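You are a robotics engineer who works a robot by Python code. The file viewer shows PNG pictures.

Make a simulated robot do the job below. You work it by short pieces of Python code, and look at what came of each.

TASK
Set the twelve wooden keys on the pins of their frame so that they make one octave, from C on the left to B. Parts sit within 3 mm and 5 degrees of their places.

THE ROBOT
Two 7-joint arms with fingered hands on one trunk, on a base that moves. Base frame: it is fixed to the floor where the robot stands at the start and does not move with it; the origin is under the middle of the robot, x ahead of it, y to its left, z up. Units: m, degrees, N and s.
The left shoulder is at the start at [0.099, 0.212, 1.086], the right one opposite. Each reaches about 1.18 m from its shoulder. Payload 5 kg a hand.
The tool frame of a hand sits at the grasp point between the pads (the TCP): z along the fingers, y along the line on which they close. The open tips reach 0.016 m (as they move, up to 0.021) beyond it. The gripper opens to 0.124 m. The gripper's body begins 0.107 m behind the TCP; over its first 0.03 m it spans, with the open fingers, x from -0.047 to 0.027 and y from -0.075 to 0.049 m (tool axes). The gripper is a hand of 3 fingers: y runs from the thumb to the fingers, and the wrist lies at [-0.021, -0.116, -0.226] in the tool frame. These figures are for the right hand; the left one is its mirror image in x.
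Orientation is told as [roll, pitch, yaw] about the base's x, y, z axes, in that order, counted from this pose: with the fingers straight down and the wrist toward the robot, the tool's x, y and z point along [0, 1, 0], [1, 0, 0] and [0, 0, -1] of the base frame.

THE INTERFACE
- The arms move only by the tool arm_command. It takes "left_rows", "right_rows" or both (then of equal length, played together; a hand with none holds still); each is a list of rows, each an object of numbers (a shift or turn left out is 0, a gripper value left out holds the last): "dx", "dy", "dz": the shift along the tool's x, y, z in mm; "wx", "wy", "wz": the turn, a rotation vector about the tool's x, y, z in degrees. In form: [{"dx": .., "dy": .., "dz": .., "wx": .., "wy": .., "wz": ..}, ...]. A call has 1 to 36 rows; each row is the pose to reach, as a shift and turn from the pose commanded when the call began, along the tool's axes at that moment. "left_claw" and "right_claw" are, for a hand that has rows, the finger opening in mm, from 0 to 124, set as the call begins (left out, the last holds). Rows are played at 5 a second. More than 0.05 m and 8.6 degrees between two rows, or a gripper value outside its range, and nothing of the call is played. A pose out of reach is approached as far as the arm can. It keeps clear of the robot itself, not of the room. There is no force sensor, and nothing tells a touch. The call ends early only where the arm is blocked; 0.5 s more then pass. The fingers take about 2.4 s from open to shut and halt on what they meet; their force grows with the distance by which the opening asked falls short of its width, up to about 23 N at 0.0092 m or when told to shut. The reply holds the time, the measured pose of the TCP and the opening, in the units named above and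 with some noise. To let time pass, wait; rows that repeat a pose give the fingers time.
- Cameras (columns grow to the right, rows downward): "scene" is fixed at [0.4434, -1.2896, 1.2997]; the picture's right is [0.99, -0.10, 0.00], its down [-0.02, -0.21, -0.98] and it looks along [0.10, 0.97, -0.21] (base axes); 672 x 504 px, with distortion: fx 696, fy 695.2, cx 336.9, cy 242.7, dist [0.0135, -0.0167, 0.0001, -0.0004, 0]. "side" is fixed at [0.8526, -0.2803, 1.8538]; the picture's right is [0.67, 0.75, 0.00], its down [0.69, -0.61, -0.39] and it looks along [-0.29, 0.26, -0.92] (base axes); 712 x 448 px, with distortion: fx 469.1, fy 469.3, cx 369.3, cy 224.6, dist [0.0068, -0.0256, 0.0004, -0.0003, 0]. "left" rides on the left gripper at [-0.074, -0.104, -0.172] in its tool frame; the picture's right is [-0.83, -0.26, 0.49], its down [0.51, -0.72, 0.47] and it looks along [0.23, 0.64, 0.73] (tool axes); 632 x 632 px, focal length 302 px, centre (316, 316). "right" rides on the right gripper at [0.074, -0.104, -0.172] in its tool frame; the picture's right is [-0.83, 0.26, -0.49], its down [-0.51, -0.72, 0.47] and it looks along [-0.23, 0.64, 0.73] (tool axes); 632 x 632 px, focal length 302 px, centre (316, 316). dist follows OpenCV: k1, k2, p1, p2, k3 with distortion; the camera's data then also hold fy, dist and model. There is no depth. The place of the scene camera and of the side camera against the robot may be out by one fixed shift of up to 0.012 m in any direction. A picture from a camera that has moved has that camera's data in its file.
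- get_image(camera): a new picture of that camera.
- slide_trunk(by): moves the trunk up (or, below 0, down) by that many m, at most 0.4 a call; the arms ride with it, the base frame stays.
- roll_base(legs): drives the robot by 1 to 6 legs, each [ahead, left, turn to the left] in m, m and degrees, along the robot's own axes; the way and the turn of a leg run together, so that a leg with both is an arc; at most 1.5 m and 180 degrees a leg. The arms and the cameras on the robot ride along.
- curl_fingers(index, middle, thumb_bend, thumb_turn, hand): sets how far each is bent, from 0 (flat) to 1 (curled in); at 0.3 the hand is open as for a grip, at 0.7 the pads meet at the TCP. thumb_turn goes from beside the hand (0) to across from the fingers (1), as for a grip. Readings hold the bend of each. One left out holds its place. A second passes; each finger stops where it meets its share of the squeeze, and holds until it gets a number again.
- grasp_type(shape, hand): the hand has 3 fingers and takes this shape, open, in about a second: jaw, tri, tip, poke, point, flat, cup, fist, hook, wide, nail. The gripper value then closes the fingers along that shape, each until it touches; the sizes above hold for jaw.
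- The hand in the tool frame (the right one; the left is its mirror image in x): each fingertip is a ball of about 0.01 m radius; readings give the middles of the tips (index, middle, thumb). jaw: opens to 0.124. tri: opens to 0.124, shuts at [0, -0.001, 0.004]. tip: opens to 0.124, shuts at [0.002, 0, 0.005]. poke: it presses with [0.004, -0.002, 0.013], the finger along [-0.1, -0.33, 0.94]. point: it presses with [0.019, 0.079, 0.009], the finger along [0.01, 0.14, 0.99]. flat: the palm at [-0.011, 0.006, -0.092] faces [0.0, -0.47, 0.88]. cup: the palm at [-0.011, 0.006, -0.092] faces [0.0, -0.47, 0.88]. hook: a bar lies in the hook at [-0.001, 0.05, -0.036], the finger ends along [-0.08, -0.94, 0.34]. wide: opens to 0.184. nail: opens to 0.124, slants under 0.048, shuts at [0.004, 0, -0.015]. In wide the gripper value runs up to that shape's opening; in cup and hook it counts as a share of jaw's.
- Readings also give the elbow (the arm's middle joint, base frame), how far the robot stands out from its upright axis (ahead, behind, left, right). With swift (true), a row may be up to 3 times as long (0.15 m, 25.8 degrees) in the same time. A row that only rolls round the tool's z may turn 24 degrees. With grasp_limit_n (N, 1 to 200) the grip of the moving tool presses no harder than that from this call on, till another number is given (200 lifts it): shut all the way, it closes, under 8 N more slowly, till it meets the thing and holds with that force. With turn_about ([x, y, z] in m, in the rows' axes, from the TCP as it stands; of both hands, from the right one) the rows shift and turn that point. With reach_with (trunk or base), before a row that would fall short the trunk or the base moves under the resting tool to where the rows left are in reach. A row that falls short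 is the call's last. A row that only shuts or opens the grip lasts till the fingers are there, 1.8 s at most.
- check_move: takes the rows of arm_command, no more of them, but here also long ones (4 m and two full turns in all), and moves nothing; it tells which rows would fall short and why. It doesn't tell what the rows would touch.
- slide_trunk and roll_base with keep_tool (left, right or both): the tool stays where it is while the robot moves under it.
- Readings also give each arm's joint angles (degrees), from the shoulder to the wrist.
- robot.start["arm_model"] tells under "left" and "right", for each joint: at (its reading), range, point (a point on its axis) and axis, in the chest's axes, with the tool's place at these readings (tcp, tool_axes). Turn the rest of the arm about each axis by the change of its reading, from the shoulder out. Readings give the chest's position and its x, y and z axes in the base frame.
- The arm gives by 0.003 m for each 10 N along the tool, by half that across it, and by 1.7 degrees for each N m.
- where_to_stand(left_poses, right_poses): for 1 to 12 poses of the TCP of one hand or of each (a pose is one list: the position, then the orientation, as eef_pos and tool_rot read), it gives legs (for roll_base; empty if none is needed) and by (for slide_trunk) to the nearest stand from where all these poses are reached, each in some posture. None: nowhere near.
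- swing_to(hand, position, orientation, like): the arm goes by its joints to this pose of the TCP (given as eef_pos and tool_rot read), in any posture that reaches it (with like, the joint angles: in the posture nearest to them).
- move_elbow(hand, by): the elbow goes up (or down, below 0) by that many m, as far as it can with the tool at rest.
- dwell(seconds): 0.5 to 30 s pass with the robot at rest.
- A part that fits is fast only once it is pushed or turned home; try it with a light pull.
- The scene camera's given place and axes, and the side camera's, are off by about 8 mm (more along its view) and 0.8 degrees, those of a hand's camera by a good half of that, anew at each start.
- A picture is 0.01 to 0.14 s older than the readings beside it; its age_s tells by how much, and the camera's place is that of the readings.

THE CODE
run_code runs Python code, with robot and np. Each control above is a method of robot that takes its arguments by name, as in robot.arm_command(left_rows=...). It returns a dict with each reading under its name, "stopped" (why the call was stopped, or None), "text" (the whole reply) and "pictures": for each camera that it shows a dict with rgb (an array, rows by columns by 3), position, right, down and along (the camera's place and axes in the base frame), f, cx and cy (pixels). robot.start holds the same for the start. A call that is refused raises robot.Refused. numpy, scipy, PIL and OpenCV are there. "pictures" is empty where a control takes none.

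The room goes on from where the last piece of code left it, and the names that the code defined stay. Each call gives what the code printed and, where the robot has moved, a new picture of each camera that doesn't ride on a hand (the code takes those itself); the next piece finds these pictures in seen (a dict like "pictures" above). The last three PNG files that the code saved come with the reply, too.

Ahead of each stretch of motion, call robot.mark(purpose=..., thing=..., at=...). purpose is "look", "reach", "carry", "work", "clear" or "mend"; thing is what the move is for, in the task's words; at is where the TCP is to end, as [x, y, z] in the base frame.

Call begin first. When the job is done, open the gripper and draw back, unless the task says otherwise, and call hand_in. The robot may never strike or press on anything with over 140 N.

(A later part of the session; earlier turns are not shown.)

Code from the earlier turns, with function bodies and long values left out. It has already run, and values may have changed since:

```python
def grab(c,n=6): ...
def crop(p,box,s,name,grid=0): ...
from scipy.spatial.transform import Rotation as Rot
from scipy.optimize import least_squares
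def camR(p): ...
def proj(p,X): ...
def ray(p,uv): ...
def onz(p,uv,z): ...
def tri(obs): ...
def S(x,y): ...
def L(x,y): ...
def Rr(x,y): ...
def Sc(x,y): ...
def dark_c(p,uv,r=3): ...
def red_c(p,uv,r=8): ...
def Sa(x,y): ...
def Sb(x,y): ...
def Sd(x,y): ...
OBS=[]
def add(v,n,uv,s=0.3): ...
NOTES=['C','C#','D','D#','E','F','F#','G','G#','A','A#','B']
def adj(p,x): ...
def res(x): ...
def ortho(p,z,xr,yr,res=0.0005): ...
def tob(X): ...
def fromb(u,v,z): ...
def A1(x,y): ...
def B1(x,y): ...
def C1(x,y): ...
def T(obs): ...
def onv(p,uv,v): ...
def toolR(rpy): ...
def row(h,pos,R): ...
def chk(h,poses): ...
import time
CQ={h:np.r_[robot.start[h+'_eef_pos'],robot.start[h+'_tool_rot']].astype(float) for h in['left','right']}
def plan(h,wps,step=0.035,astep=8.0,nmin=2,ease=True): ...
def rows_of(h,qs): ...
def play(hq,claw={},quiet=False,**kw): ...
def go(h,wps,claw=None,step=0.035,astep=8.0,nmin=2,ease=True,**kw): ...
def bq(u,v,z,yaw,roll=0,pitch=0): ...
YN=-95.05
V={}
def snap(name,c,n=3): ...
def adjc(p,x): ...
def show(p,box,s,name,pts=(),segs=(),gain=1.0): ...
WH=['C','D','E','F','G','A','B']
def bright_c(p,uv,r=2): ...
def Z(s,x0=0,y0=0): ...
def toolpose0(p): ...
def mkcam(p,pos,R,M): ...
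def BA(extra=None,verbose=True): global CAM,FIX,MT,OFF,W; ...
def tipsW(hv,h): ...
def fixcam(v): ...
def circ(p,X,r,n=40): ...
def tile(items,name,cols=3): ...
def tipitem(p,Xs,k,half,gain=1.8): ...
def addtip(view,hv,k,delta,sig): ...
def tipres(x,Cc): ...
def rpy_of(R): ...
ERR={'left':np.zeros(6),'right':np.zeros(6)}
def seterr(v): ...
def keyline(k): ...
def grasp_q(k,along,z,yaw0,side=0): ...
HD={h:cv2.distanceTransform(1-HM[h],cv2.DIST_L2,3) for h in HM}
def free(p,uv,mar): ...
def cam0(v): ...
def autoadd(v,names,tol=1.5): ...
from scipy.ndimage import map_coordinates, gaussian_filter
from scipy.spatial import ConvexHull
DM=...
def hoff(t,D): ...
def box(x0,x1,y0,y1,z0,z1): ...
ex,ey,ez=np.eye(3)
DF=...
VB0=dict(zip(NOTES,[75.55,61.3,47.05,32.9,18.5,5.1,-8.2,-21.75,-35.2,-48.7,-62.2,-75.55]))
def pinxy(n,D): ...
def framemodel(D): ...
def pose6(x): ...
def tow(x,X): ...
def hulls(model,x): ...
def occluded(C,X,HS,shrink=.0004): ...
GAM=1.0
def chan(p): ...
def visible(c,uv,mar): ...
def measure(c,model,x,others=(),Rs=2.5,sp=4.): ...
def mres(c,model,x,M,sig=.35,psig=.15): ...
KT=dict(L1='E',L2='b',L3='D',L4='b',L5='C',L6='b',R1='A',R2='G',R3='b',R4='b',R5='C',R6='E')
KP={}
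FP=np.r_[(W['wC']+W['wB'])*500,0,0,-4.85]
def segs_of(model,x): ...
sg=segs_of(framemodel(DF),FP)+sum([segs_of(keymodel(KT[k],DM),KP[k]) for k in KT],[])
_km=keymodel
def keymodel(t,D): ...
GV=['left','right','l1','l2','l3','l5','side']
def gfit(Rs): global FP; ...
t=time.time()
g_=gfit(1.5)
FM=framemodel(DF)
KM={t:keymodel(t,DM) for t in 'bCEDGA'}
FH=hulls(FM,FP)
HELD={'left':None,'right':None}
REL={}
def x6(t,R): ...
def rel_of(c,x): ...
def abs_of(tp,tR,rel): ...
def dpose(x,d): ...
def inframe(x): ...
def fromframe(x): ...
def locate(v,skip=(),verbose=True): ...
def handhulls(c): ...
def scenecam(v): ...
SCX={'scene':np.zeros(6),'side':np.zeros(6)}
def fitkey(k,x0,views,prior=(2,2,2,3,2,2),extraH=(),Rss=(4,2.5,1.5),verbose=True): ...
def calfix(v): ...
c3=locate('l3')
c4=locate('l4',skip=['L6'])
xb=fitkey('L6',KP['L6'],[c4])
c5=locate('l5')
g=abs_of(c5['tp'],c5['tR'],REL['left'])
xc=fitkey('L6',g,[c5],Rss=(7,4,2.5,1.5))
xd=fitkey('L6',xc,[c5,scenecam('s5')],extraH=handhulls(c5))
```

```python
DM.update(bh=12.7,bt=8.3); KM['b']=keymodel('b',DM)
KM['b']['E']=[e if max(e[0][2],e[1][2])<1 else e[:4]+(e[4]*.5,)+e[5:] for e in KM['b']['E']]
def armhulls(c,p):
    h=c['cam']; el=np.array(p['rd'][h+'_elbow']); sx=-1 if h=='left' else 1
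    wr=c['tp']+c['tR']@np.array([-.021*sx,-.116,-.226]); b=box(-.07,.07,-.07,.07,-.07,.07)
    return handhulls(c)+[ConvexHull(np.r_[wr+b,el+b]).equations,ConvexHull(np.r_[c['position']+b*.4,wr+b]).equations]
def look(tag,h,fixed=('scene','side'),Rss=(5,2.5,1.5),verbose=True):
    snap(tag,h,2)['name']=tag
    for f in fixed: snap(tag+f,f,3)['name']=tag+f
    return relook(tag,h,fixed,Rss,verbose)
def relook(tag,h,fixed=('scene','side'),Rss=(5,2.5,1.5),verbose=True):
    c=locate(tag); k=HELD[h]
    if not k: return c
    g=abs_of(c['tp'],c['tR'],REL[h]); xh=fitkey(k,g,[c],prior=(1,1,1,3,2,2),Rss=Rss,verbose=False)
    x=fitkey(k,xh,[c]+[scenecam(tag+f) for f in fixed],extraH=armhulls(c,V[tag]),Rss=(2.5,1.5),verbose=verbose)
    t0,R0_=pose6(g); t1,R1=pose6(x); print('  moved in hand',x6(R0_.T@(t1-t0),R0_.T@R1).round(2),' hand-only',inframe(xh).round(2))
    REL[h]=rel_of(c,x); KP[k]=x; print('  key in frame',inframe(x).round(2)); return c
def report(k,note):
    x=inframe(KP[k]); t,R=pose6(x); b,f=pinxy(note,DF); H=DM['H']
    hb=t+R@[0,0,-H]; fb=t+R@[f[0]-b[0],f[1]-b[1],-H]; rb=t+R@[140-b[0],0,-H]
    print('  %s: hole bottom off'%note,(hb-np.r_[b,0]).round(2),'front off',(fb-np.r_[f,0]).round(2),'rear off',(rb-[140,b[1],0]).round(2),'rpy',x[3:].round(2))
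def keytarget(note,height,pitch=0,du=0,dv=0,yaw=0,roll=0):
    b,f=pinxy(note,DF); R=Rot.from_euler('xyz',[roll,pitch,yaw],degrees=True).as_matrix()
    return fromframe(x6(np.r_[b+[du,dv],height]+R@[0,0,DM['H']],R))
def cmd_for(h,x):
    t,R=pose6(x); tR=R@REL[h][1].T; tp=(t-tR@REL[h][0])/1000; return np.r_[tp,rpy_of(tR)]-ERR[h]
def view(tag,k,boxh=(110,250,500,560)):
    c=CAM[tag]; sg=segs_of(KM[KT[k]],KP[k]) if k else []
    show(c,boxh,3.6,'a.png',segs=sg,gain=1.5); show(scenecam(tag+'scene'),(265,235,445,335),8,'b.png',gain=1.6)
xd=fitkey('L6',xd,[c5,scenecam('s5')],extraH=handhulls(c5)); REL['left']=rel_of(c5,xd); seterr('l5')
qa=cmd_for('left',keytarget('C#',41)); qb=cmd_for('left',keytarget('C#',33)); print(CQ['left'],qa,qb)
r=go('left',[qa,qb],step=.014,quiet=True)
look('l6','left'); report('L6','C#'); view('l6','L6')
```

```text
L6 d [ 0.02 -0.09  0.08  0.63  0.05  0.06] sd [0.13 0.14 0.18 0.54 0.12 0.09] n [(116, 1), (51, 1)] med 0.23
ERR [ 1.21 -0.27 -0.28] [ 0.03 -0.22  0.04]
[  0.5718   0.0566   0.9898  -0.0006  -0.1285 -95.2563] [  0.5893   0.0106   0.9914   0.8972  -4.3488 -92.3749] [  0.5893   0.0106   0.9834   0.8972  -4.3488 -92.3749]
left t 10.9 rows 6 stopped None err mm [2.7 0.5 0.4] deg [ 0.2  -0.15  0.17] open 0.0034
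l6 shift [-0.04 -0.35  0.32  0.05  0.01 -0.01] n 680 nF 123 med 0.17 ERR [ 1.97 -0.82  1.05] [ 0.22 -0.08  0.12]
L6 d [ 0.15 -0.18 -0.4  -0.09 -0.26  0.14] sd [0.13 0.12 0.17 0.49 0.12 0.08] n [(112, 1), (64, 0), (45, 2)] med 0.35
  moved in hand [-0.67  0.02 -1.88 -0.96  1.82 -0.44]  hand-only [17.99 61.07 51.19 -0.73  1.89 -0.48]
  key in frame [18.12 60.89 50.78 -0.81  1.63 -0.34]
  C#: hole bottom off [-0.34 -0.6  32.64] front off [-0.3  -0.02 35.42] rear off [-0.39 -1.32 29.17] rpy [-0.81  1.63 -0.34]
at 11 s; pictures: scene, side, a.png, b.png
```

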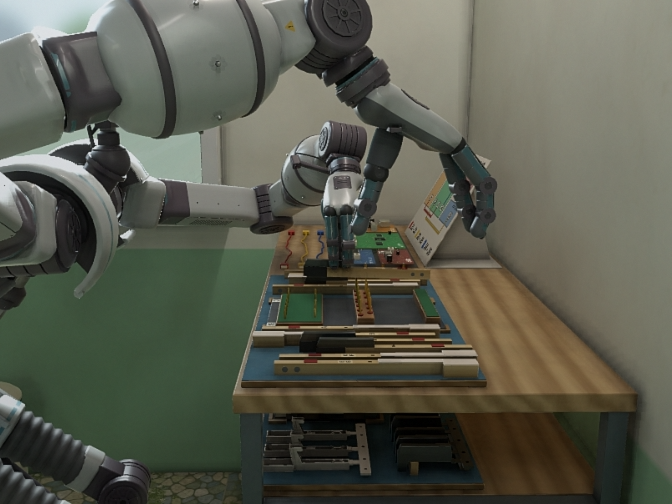

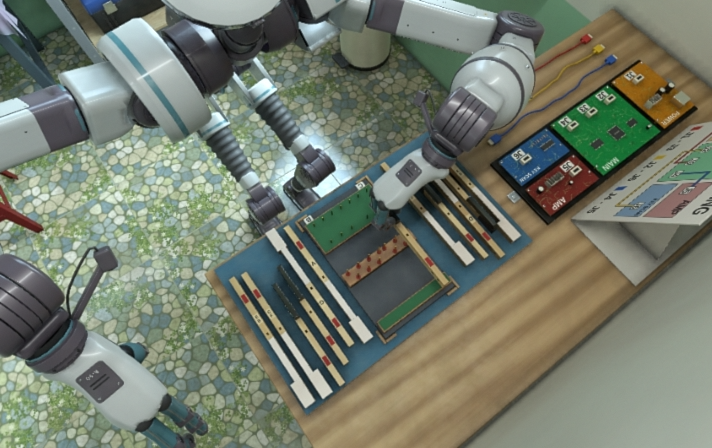

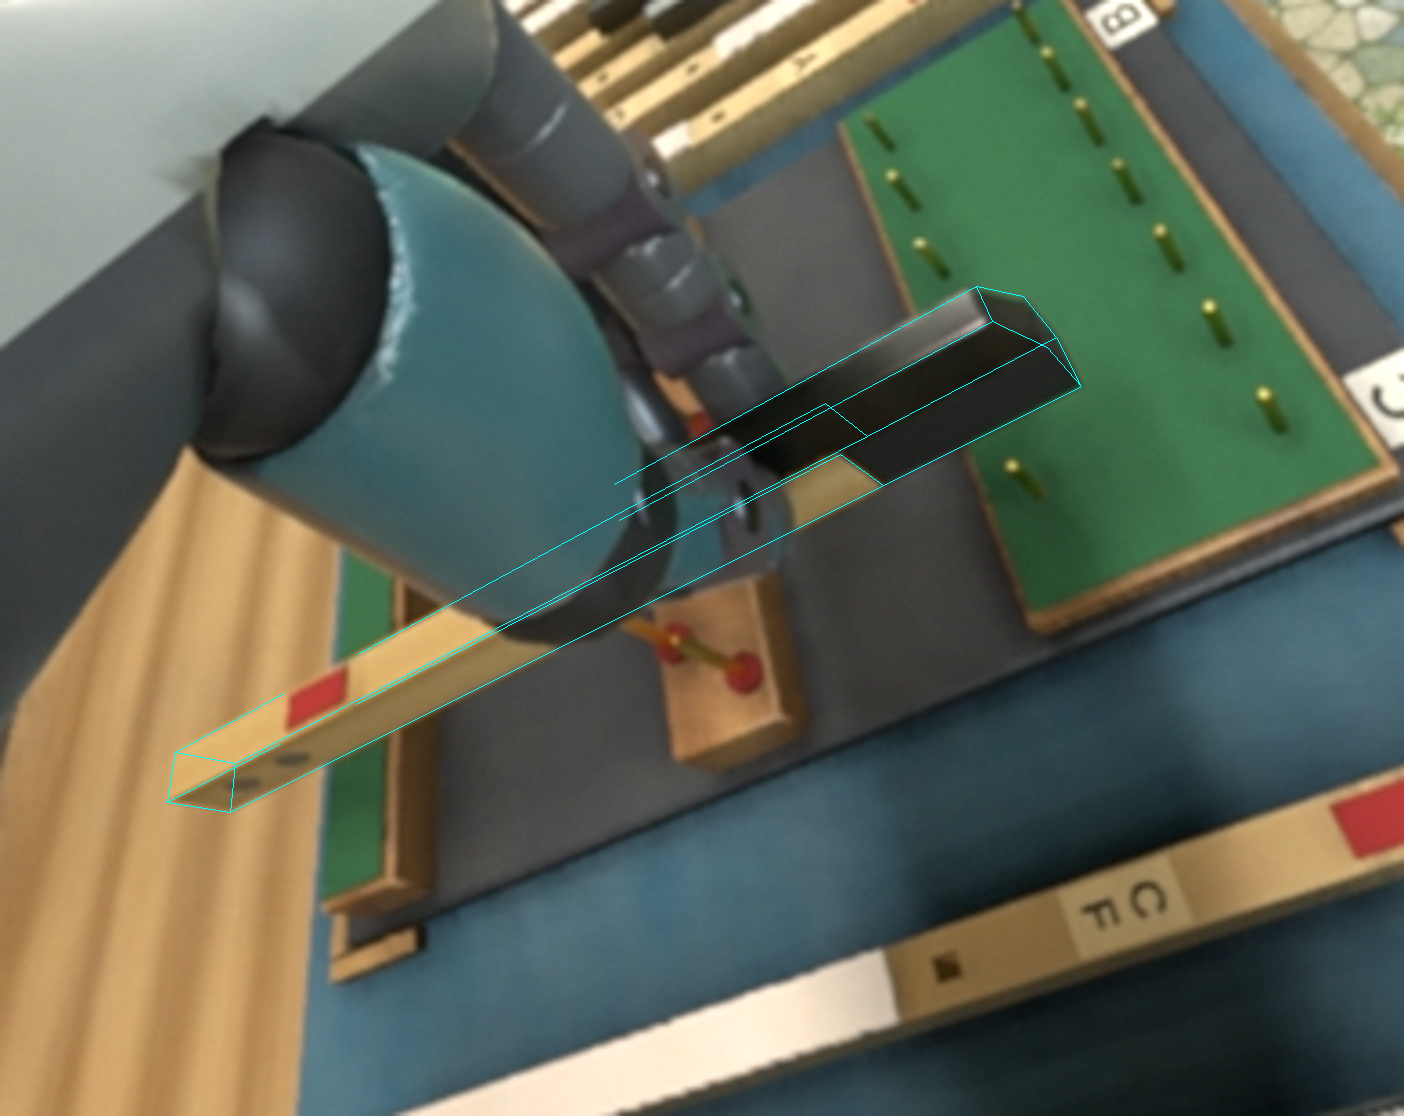

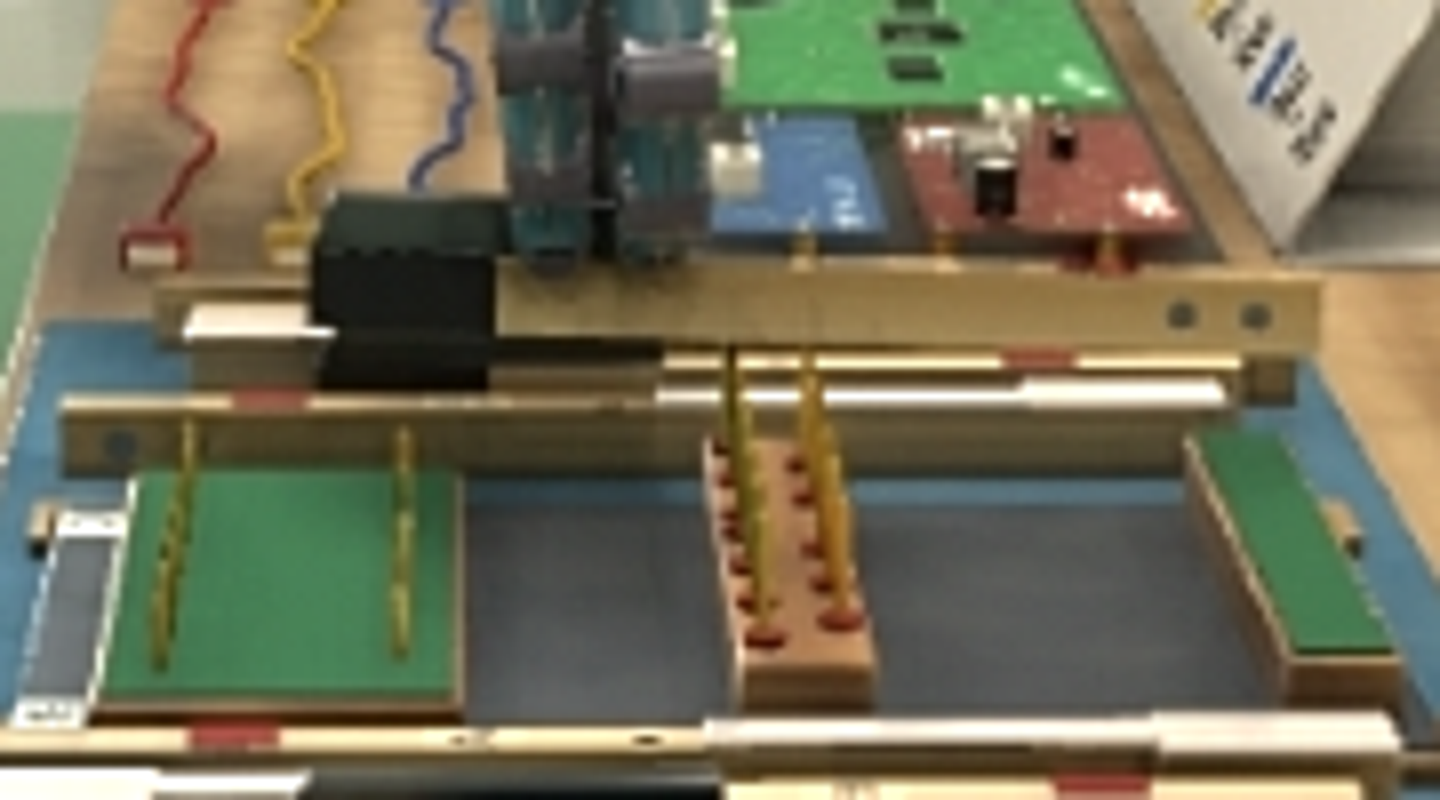

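```python
robot.mark(purpose='carry',thing='black key',at=cmd_for('left',keytarget('C#',3))[:3].tolist())
qs=[cmd_for('left',keytarget('C#',hh,pitch=-1,du=.2)) for hh in(32,30,26,22,20)]
r=play({'left':qs},quiet=True)
look('l7','left'); report('L6','C#'); view('l7','L6')
```

```text
left t 12.3 rows 5 stopped None err mm [2.8 0.4 1.4] deg [-0.17 -0.13  0.03] open 0.0034
l7 shift [-0.37 -0.2  -0.34 -0.03 -0.06  0.04] n 669 nF 119 med 0.17 ERR [ 1.59 -0.88  1.28] [-0.01 -0.16  0.03]
L6 d [ 0.11 -0.08 -0.22 -0.01 -0.12  0.07] sd [0.12 0.11 0.13 0.47 0.1  0.07] n [(109, 1), (68, 1), (45, 2)] med 0.22
  moved in hand [-0.08  0.06 -0.15  0.04  0.29 -0.04]  hand-only [17.22 61.18 38.21 -0.04 -0.36 -0.21]
  key in frame [17.33 61.1  38.   -0.05 -0.49 -0.14]
  C#: hole bottom off [-0.46 -0.16 19.85] front off [-0.46  0.08 19.02] rear off [-0.47 -0.46 20.88] rpy [-0.05 -0.49 -0.14]
at 12 s; pictures: scene, side, a.png, b.png
```

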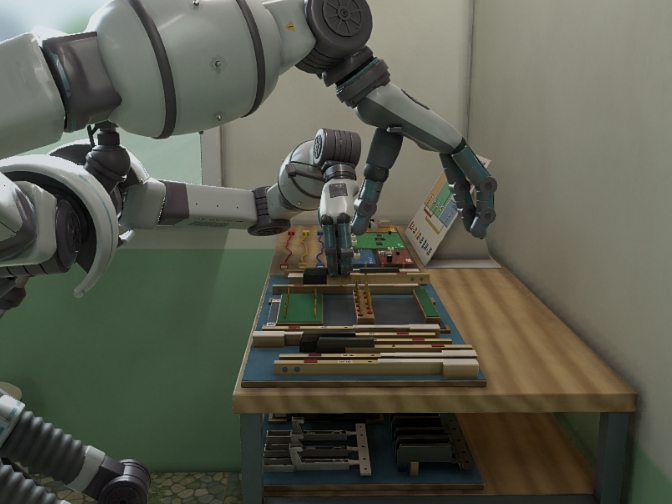

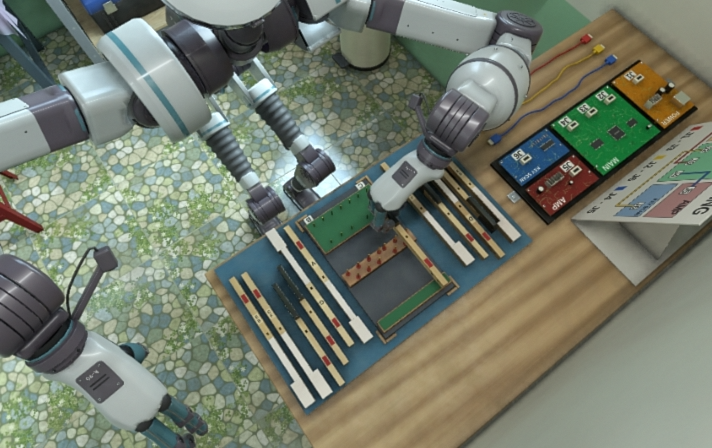

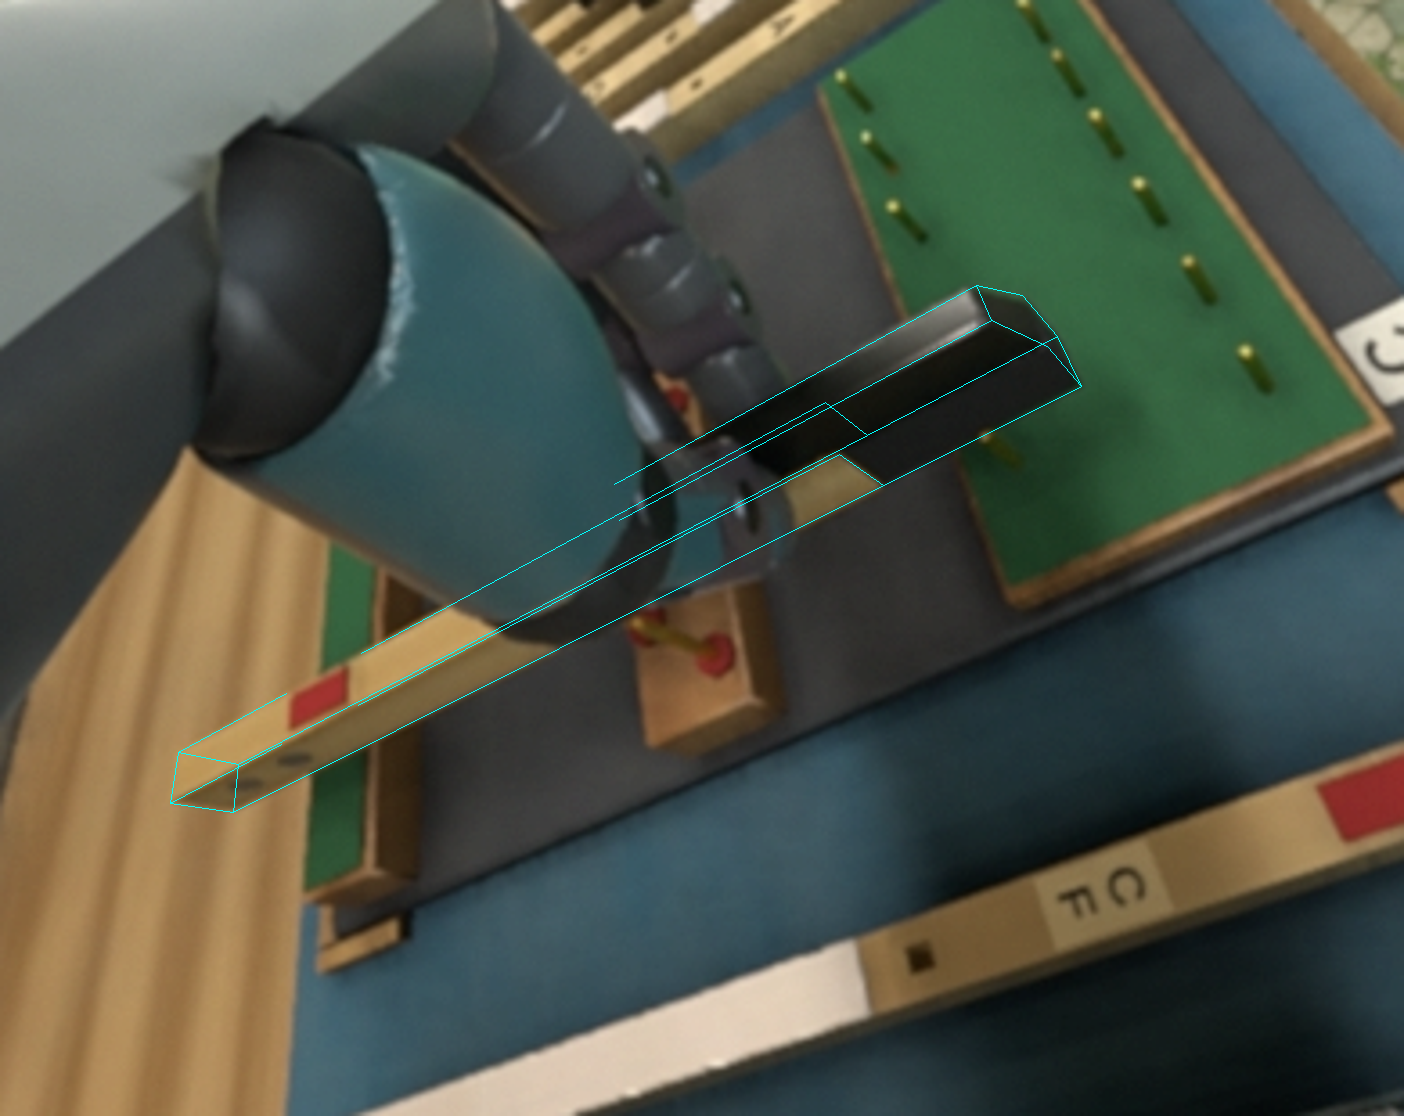

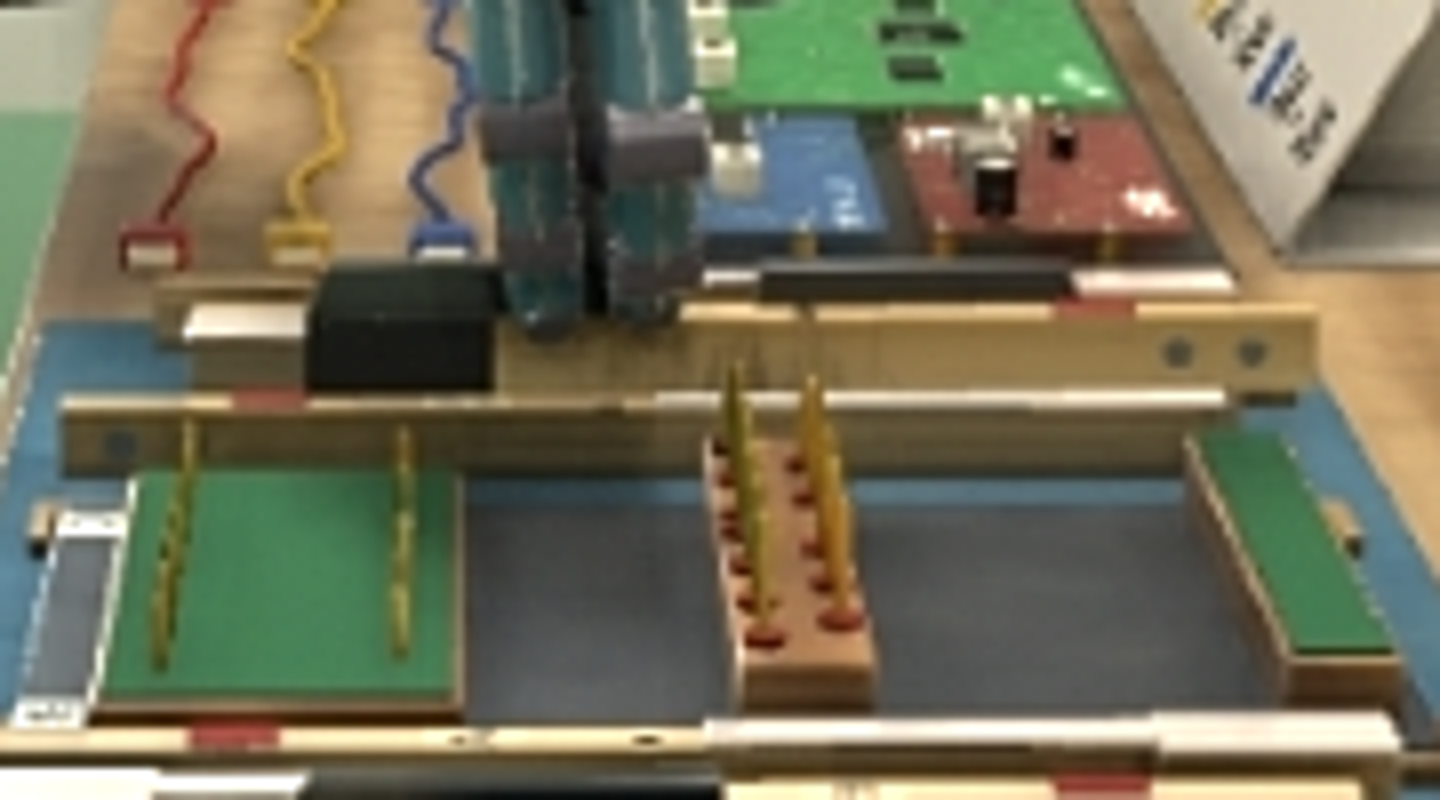

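```python
qs=[cmd_for('left',keytarget('C#',hh,pitch=-.5,du=-.1)) for hh in(16,11,7,4,1.5)]
r=play({'left':qs},quiet=True)
look('l8','left'); report('L6','C#'); view('l8','L6')
```

```text
left t 13.7 rows 5 stopped None err mm [ 2.  -0.9  1.4] deg [ 0.01 -0.18 -0.11] open 0.0033
l8 shift [-0.62  0.6   0.31 -0.03 -0.    0.02] n 688 nF 121 med 0.21 ERR [ 1.6  -1.03  1.46] [-0.   -0.23 -0.13]
L6 d [ 0.07 -0.03 -0.21 -0.   -0.05  0.  ] sd [0.13 0.11 0.15 0.48 0.11 0.08] n [(102, 1), (64, 1), (43, 2)] med 0.29
  moved in hand [ 0.23  0.38  0.13  0.25 -0.77  0.44]  hand-only [17.87 61.33 20.18  0.18 -1.23  0.28]
  key in frame [17.94 61.3  19.97  0.18 -1.28  0.28]
  C#: hole bottom off [0.4  0.12 1.83] front off [ 0.43 -0.36 -0.35] rear off [0.37 0.73 4.55] rpy [ 0.18 -1.28  0.28]
at 14 s; pictures: scene, side, a.png, b.png
```

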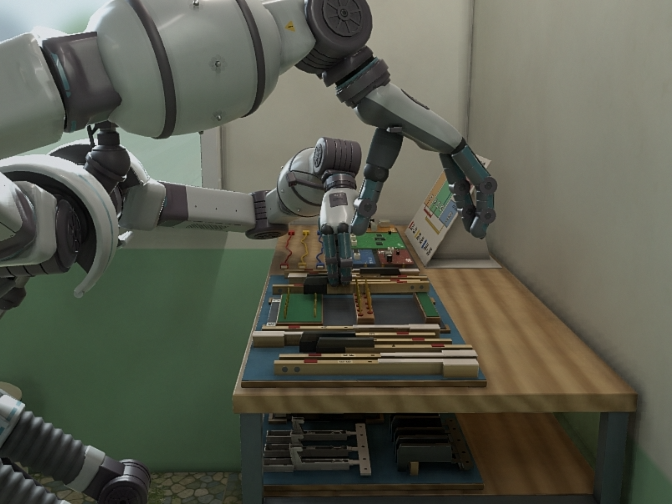

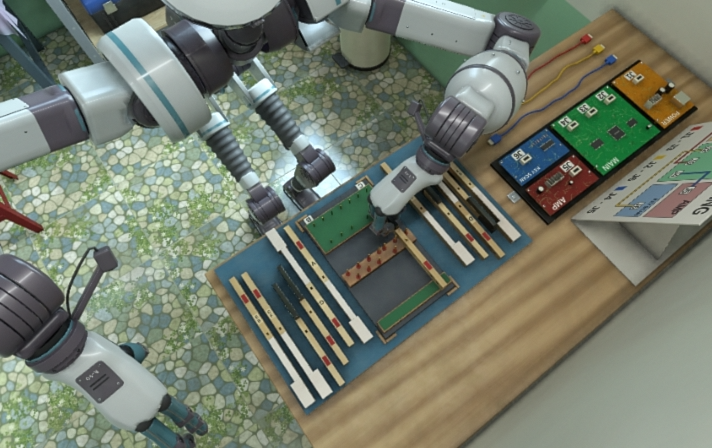

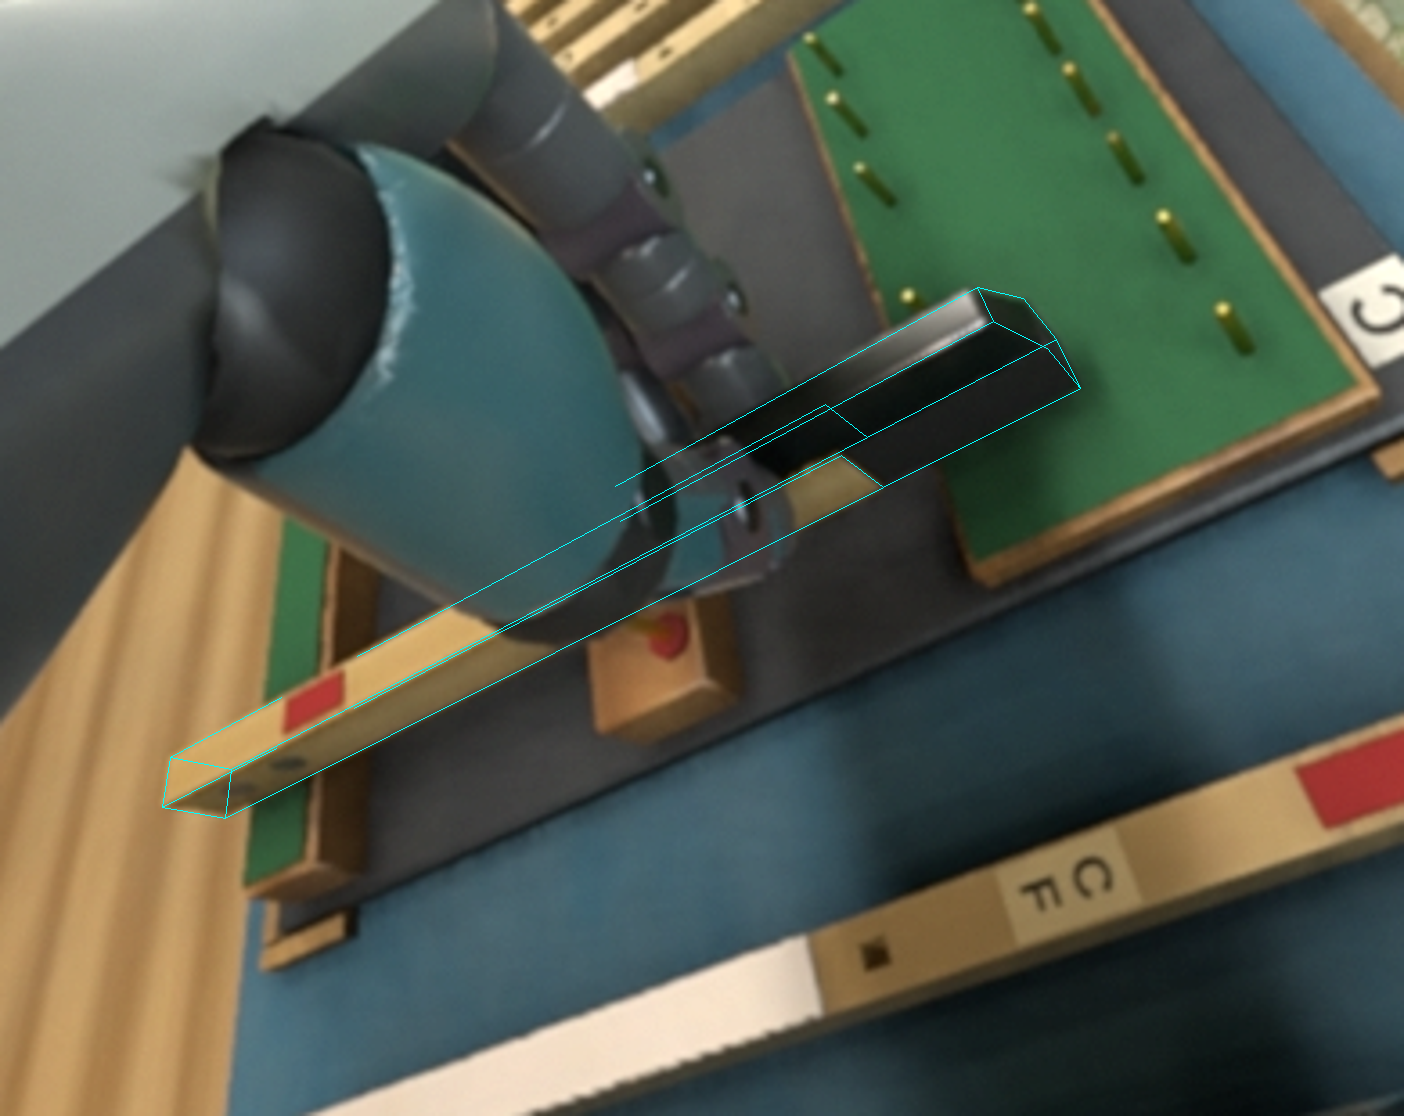

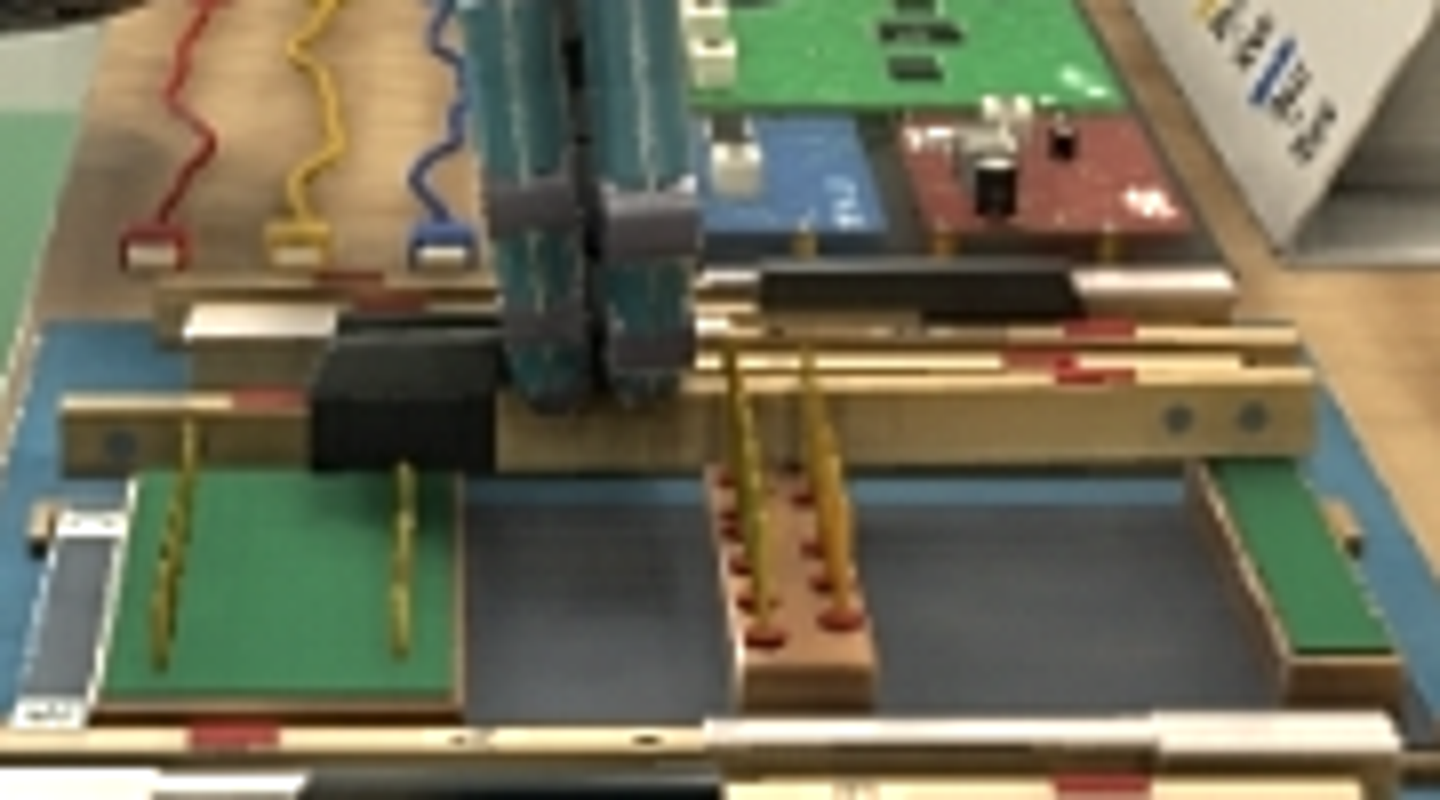

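```python
def gq(k,along,depth,yaw0,side=0,top=None):
    # tool pose for a pinch: along the key from its hole, ball middles depth under the top; side is toward the fingers
    x=KP[k]; t,R=pose6(x); top=(DM['bh'] if (KT[k]=='b' and along<-30) else 0) if top is None else top
    yaw=yaw0+((x[5]+5.05+90)%180-90); tR=toolR([0,0,yaw]); p=t+R@[along,0,top]+[0,0,4.5-depth]+tR[:,1]*side
    return np.r_[p/1000,0,0,yaw]
def up(q,d): return q+[0,0,d/1000,0,0,0]
def release(h,wps,claw=14,step=.035,lift=26,**kw):
    k=HELD[h]; q0=CQ[h].copy(); HELD[h]=None
    robot.mark(purpose='clear',thing='key',at=up(q0,lift)[:3].tolist())
    play({h:[q0,up(q0,1.5),up(q0,9)]},{h:claw},quiet=True)
robot.mark(purpose='clear',thing='black key C sharp',at=up(CQ['left'],30)[:3].tolist())
q0=CQ['left'].copy(); HELD['left']=None
r=play({'left':[q0,up(q0,2),up(q0,12),up(q0,26)]},{'left':13},quiet=True)
KP['L6']=keytarget('C#',0)
qg=gq('L4',-51,4,YN,.7); robot.mark(purpose='reach',thing='black key',at=qg[:3].tolist())
r=go('left',[bq(-36,150,972,YN)-ERR['left'],up(qg,24)-ERR['left']],quiet=True)
c=look('l9','left'); 
KP['L6']=fitkey('L6',KP['L6'],[c,scenecam('l9scene'),scenecam('l9side')],prior=(.5,.5,1,1,1,1),extraH=armhulls(c,V['l9'])); report('L6','C#'); view('l9','L6',(100,150,560,632))
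```

```text
left t 15.9 rows 4 stopped None err mm [ 0.9 -1.5  0.2] deg [ 0.01 -0.18 -0.11] open 0.0126
left t 17.4 rows 6 stopped None err mm [ 1.5 -0.5  0.1] deg [-0.   -0.13 -0.22] open 0.013
code4:21: RuntimeWarning: invalid value encountered in scalar divide
  return np.array([(W*xx).sum()/W.sum(),(W*yy).sum()/W.sum()])
l9 shift [-0.71  0.03  0.64 -0.19  0.1   0.02] n 1037 nF 79 med 0.18 ERR [ 0.83 -0.58  0.8 ] [-0.01 -0.3  -0.18]
L6 d [ 0.72  0.18  1.46  0.4   0.08 -0.23] sd [0.15 0.14 0.13 0.66 0.12 0.11] n [(53, 0), (84, 1), (72, 2)] med 0.2
  C#: hole bottom off [0.7  0.31 1.46] front off [0.7  0.71 1.59] rear off [ 0.69 -0.18  1.29] rpy [ 0.4   0.08 -0.23]
at 17 s; pictures: scene, side, a.png, b.png
```

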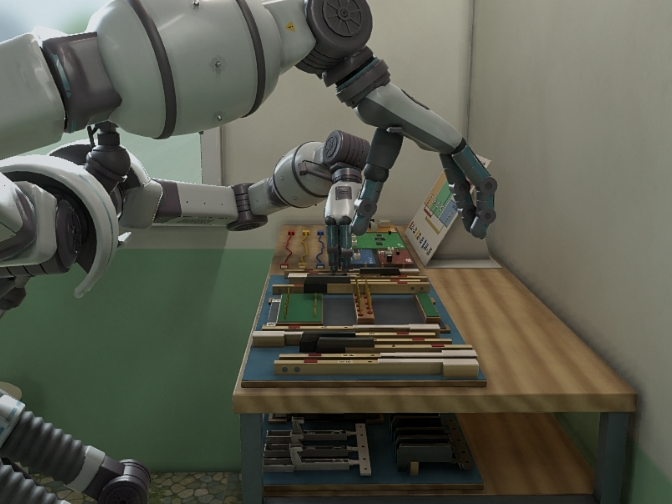

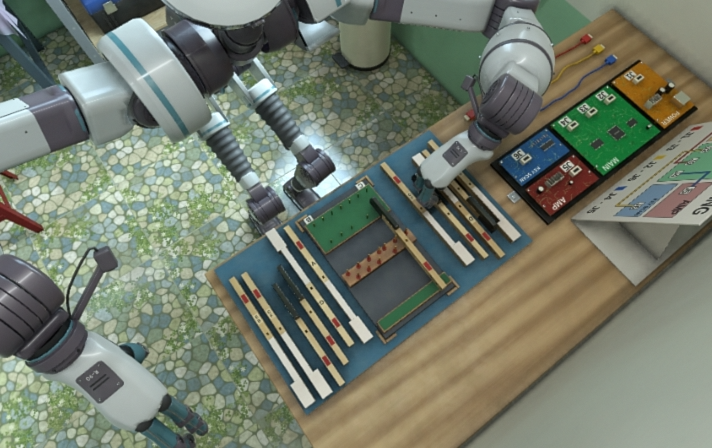

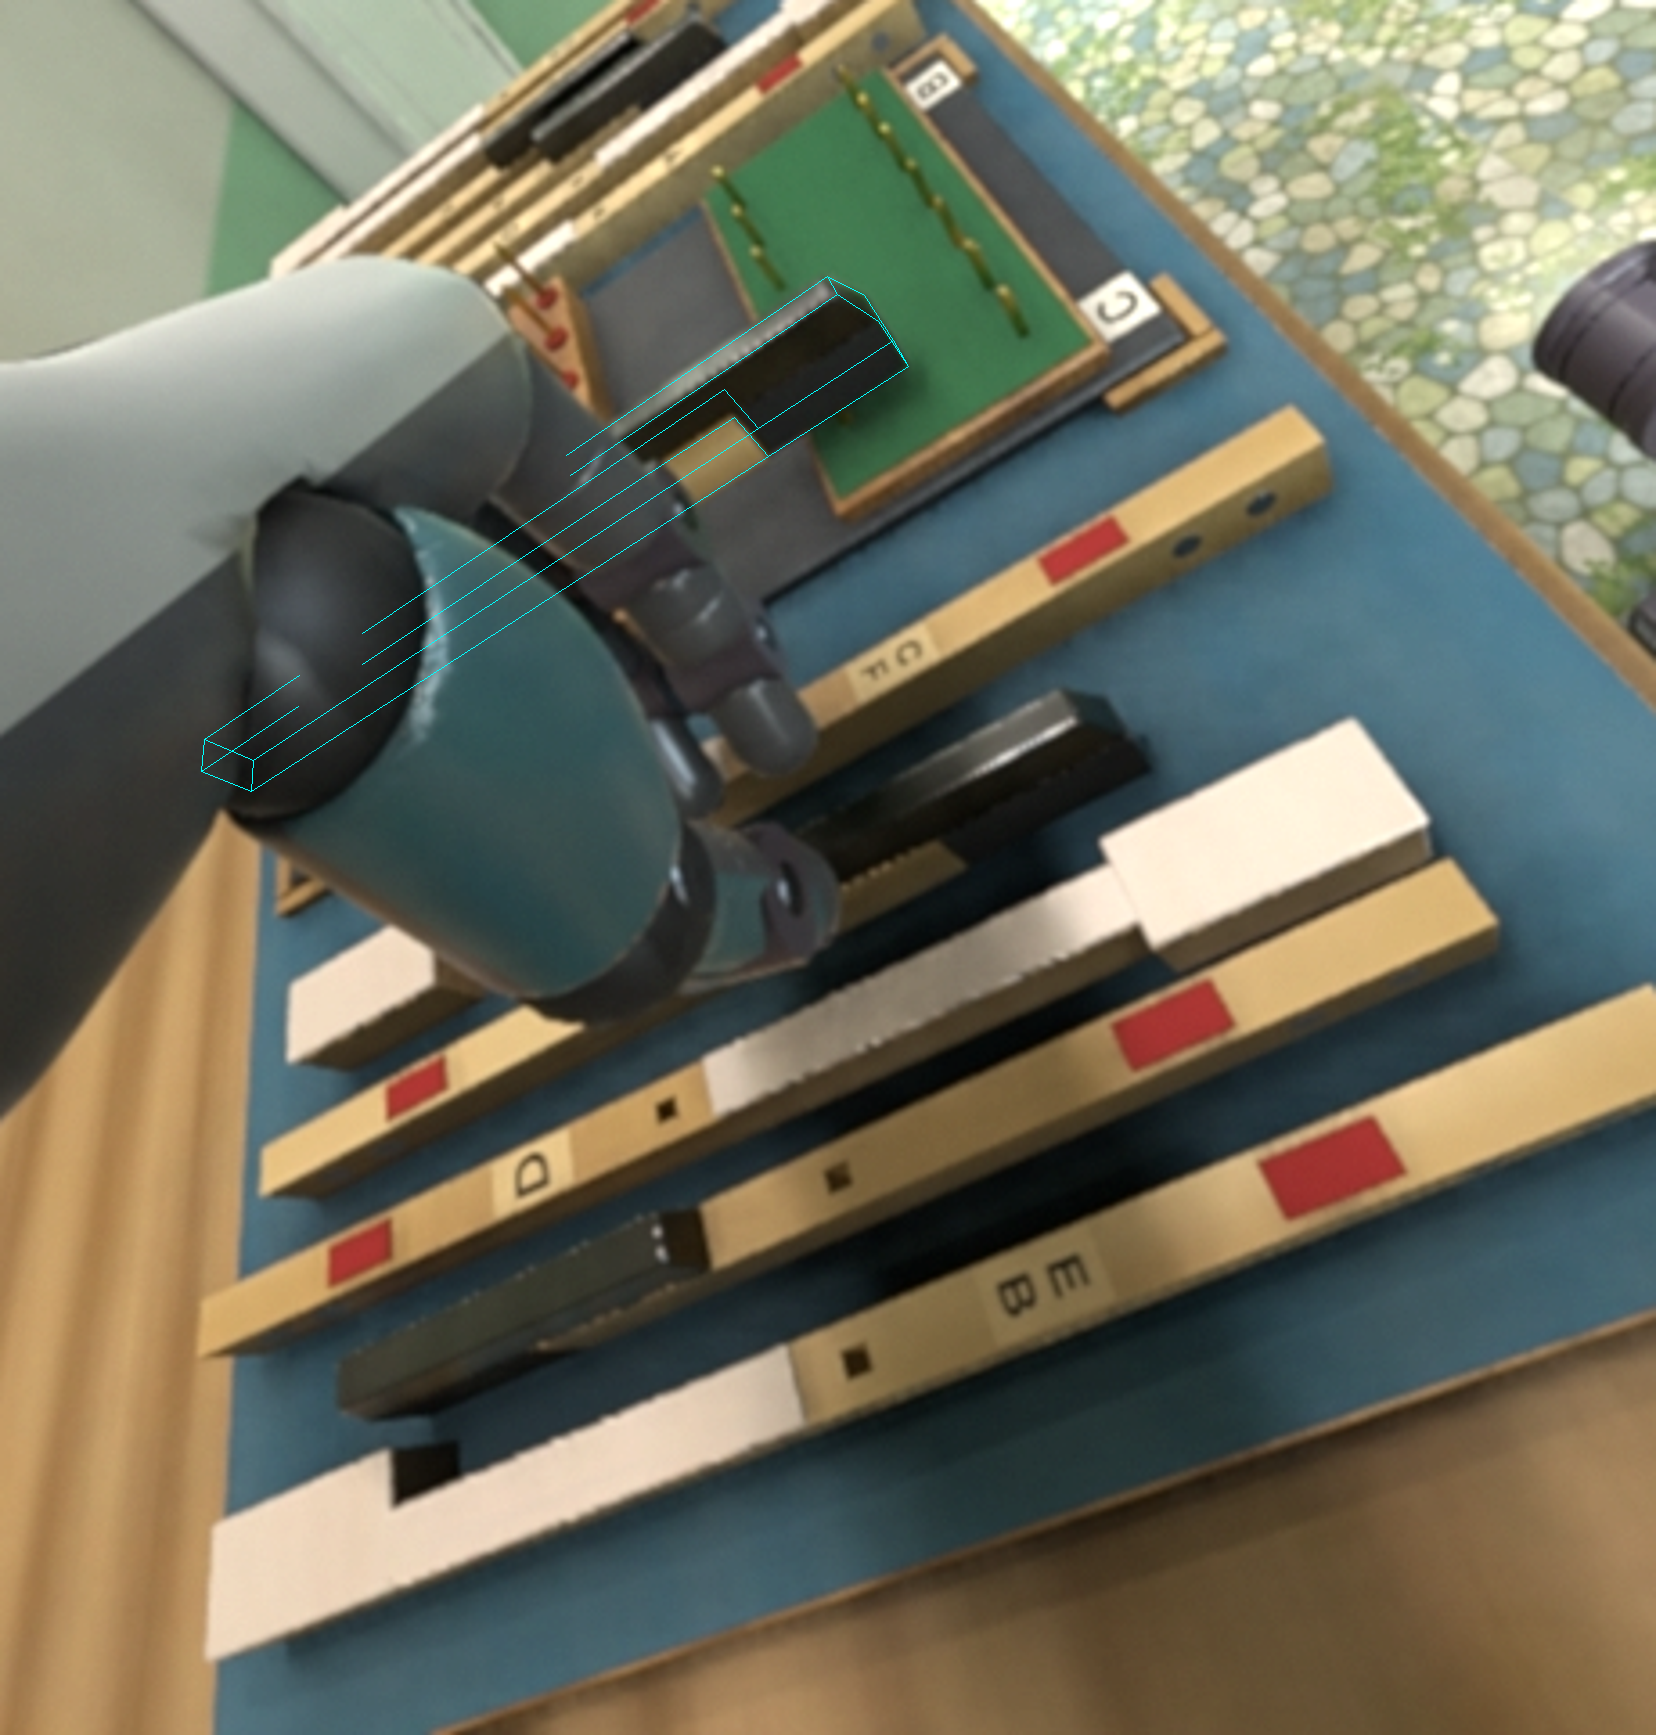

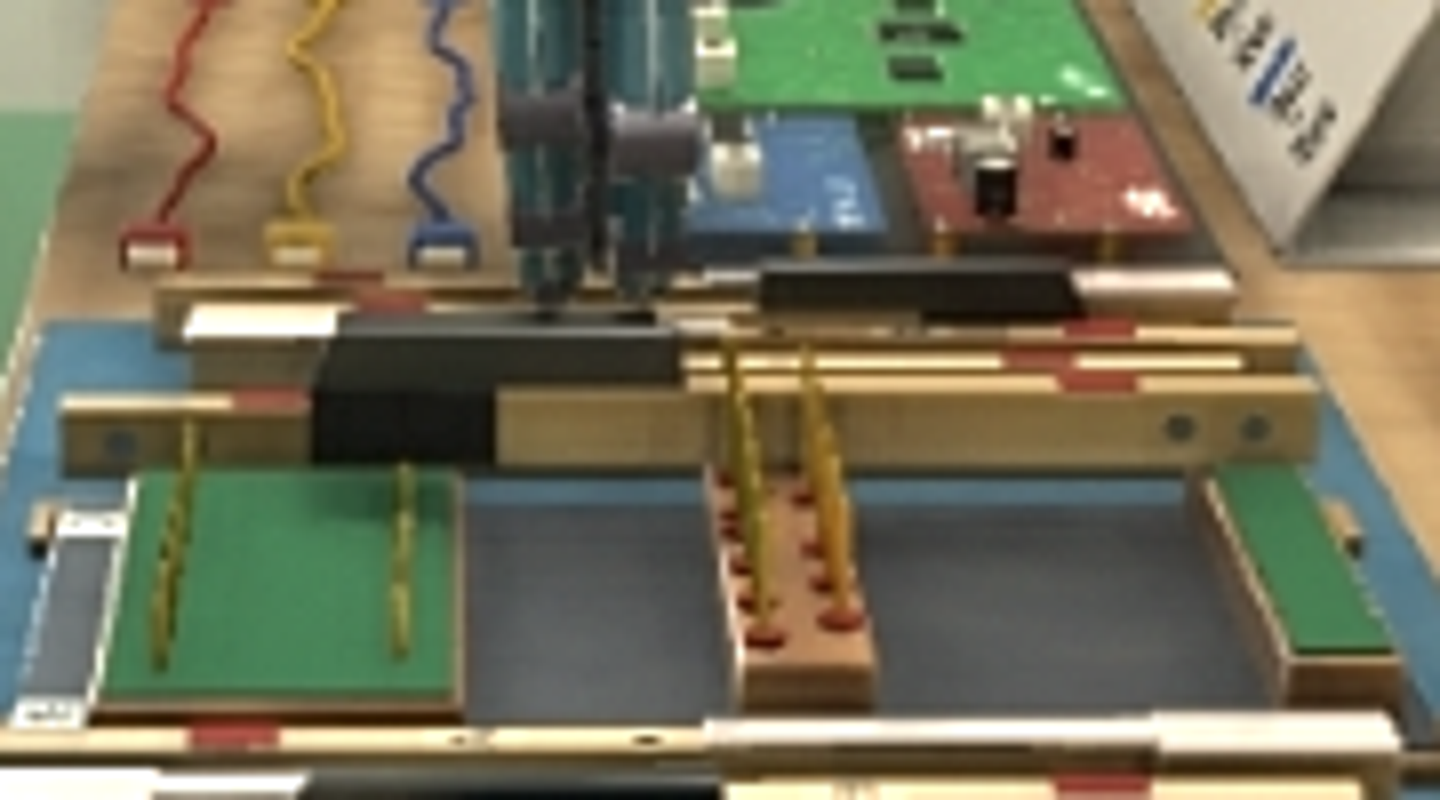

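```python
SEAT=1.3
def grip(h,k,qg,tag,force=12,pre=10,refit=True):
    qc=qg-ERR[h]; robot.mark(purpose='reach',thing=THING(k),at=qg[:3].tolist())
    if pre is not None: go(h,[up(qc,pre),qc],step=.012,quiet=True)
    r=play({h:[CQ[h]]},{h:0},grasp_limit_n=force)
    snap(tag,h,2)['name']=tag; c=locate(tag,skip=[k])
    KP[k]=fitkey(k,KP[k],[c],prior=(1,1.5,.15,2,.1,2)); HELD[h]=k; REL[h]=rel_of(c,KP[k]); print('  rel',REL[h][0].round(2)); return c
def THING(k): return 'black key' if KT[k]=='b' else 'white key '+{'C':'C/F','E':'E/B'}.get(KT[k],KT[k])
c=locate('l9')
c=grip('left','L4',gq('L4',-56,4,YN,.7),'l10')
show(c,(110,250,500,560),3.6,'a.png',segs=segs_of(KM['b'],KP['L4']),gain=1.5)
```

```text
l9 shift [-0.7   0.03  0.65 -0.19  0.1   0.02] n 1047 nF 80 med 0.18 ERR [ 0.84 -0.57  0.81] [-0.01 -0.3  -0.18]
left t 18.5 rows 4 stopped None err mm [ 1.6 -0.3  1.2] deg [-0.01 -0.1  -0.27] open 0.013
left t 19.5 rows 1 stopped None err mm [ 1.7 -0.4  1.3] deg [-0.01 -0.1  -0.27] open 0.0072
  tips [[-0.0089, 0.0129, 0.0041], [0.0147, 0.0134, 0.0052], [0.0003, -0.0128, 0.0032]] joints [103.7, 53.3, -53.5, 117.9, 106.7, -81.1, -32.9] elbow [0.3912, 0.5785, 0.9889]
l10 shift [-0.6  -0.21  0.4  -0.13  0.01  0.04] n 1014 nF 72 med 0.2 ERR [ 1.04 -0.39  0.88] [ 0.04 -0.25 -0.28]
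L4 d [ 0.19 -1.13  0.03  2.27  0.01  0.  ] sd [0.21 0.15 0.15 0.74 0.08 0.08] n [(108, 1)] med 0.2
  rel [55.99  0.54 13.29]
at 19 s; pictures: scene, side, a.png
```

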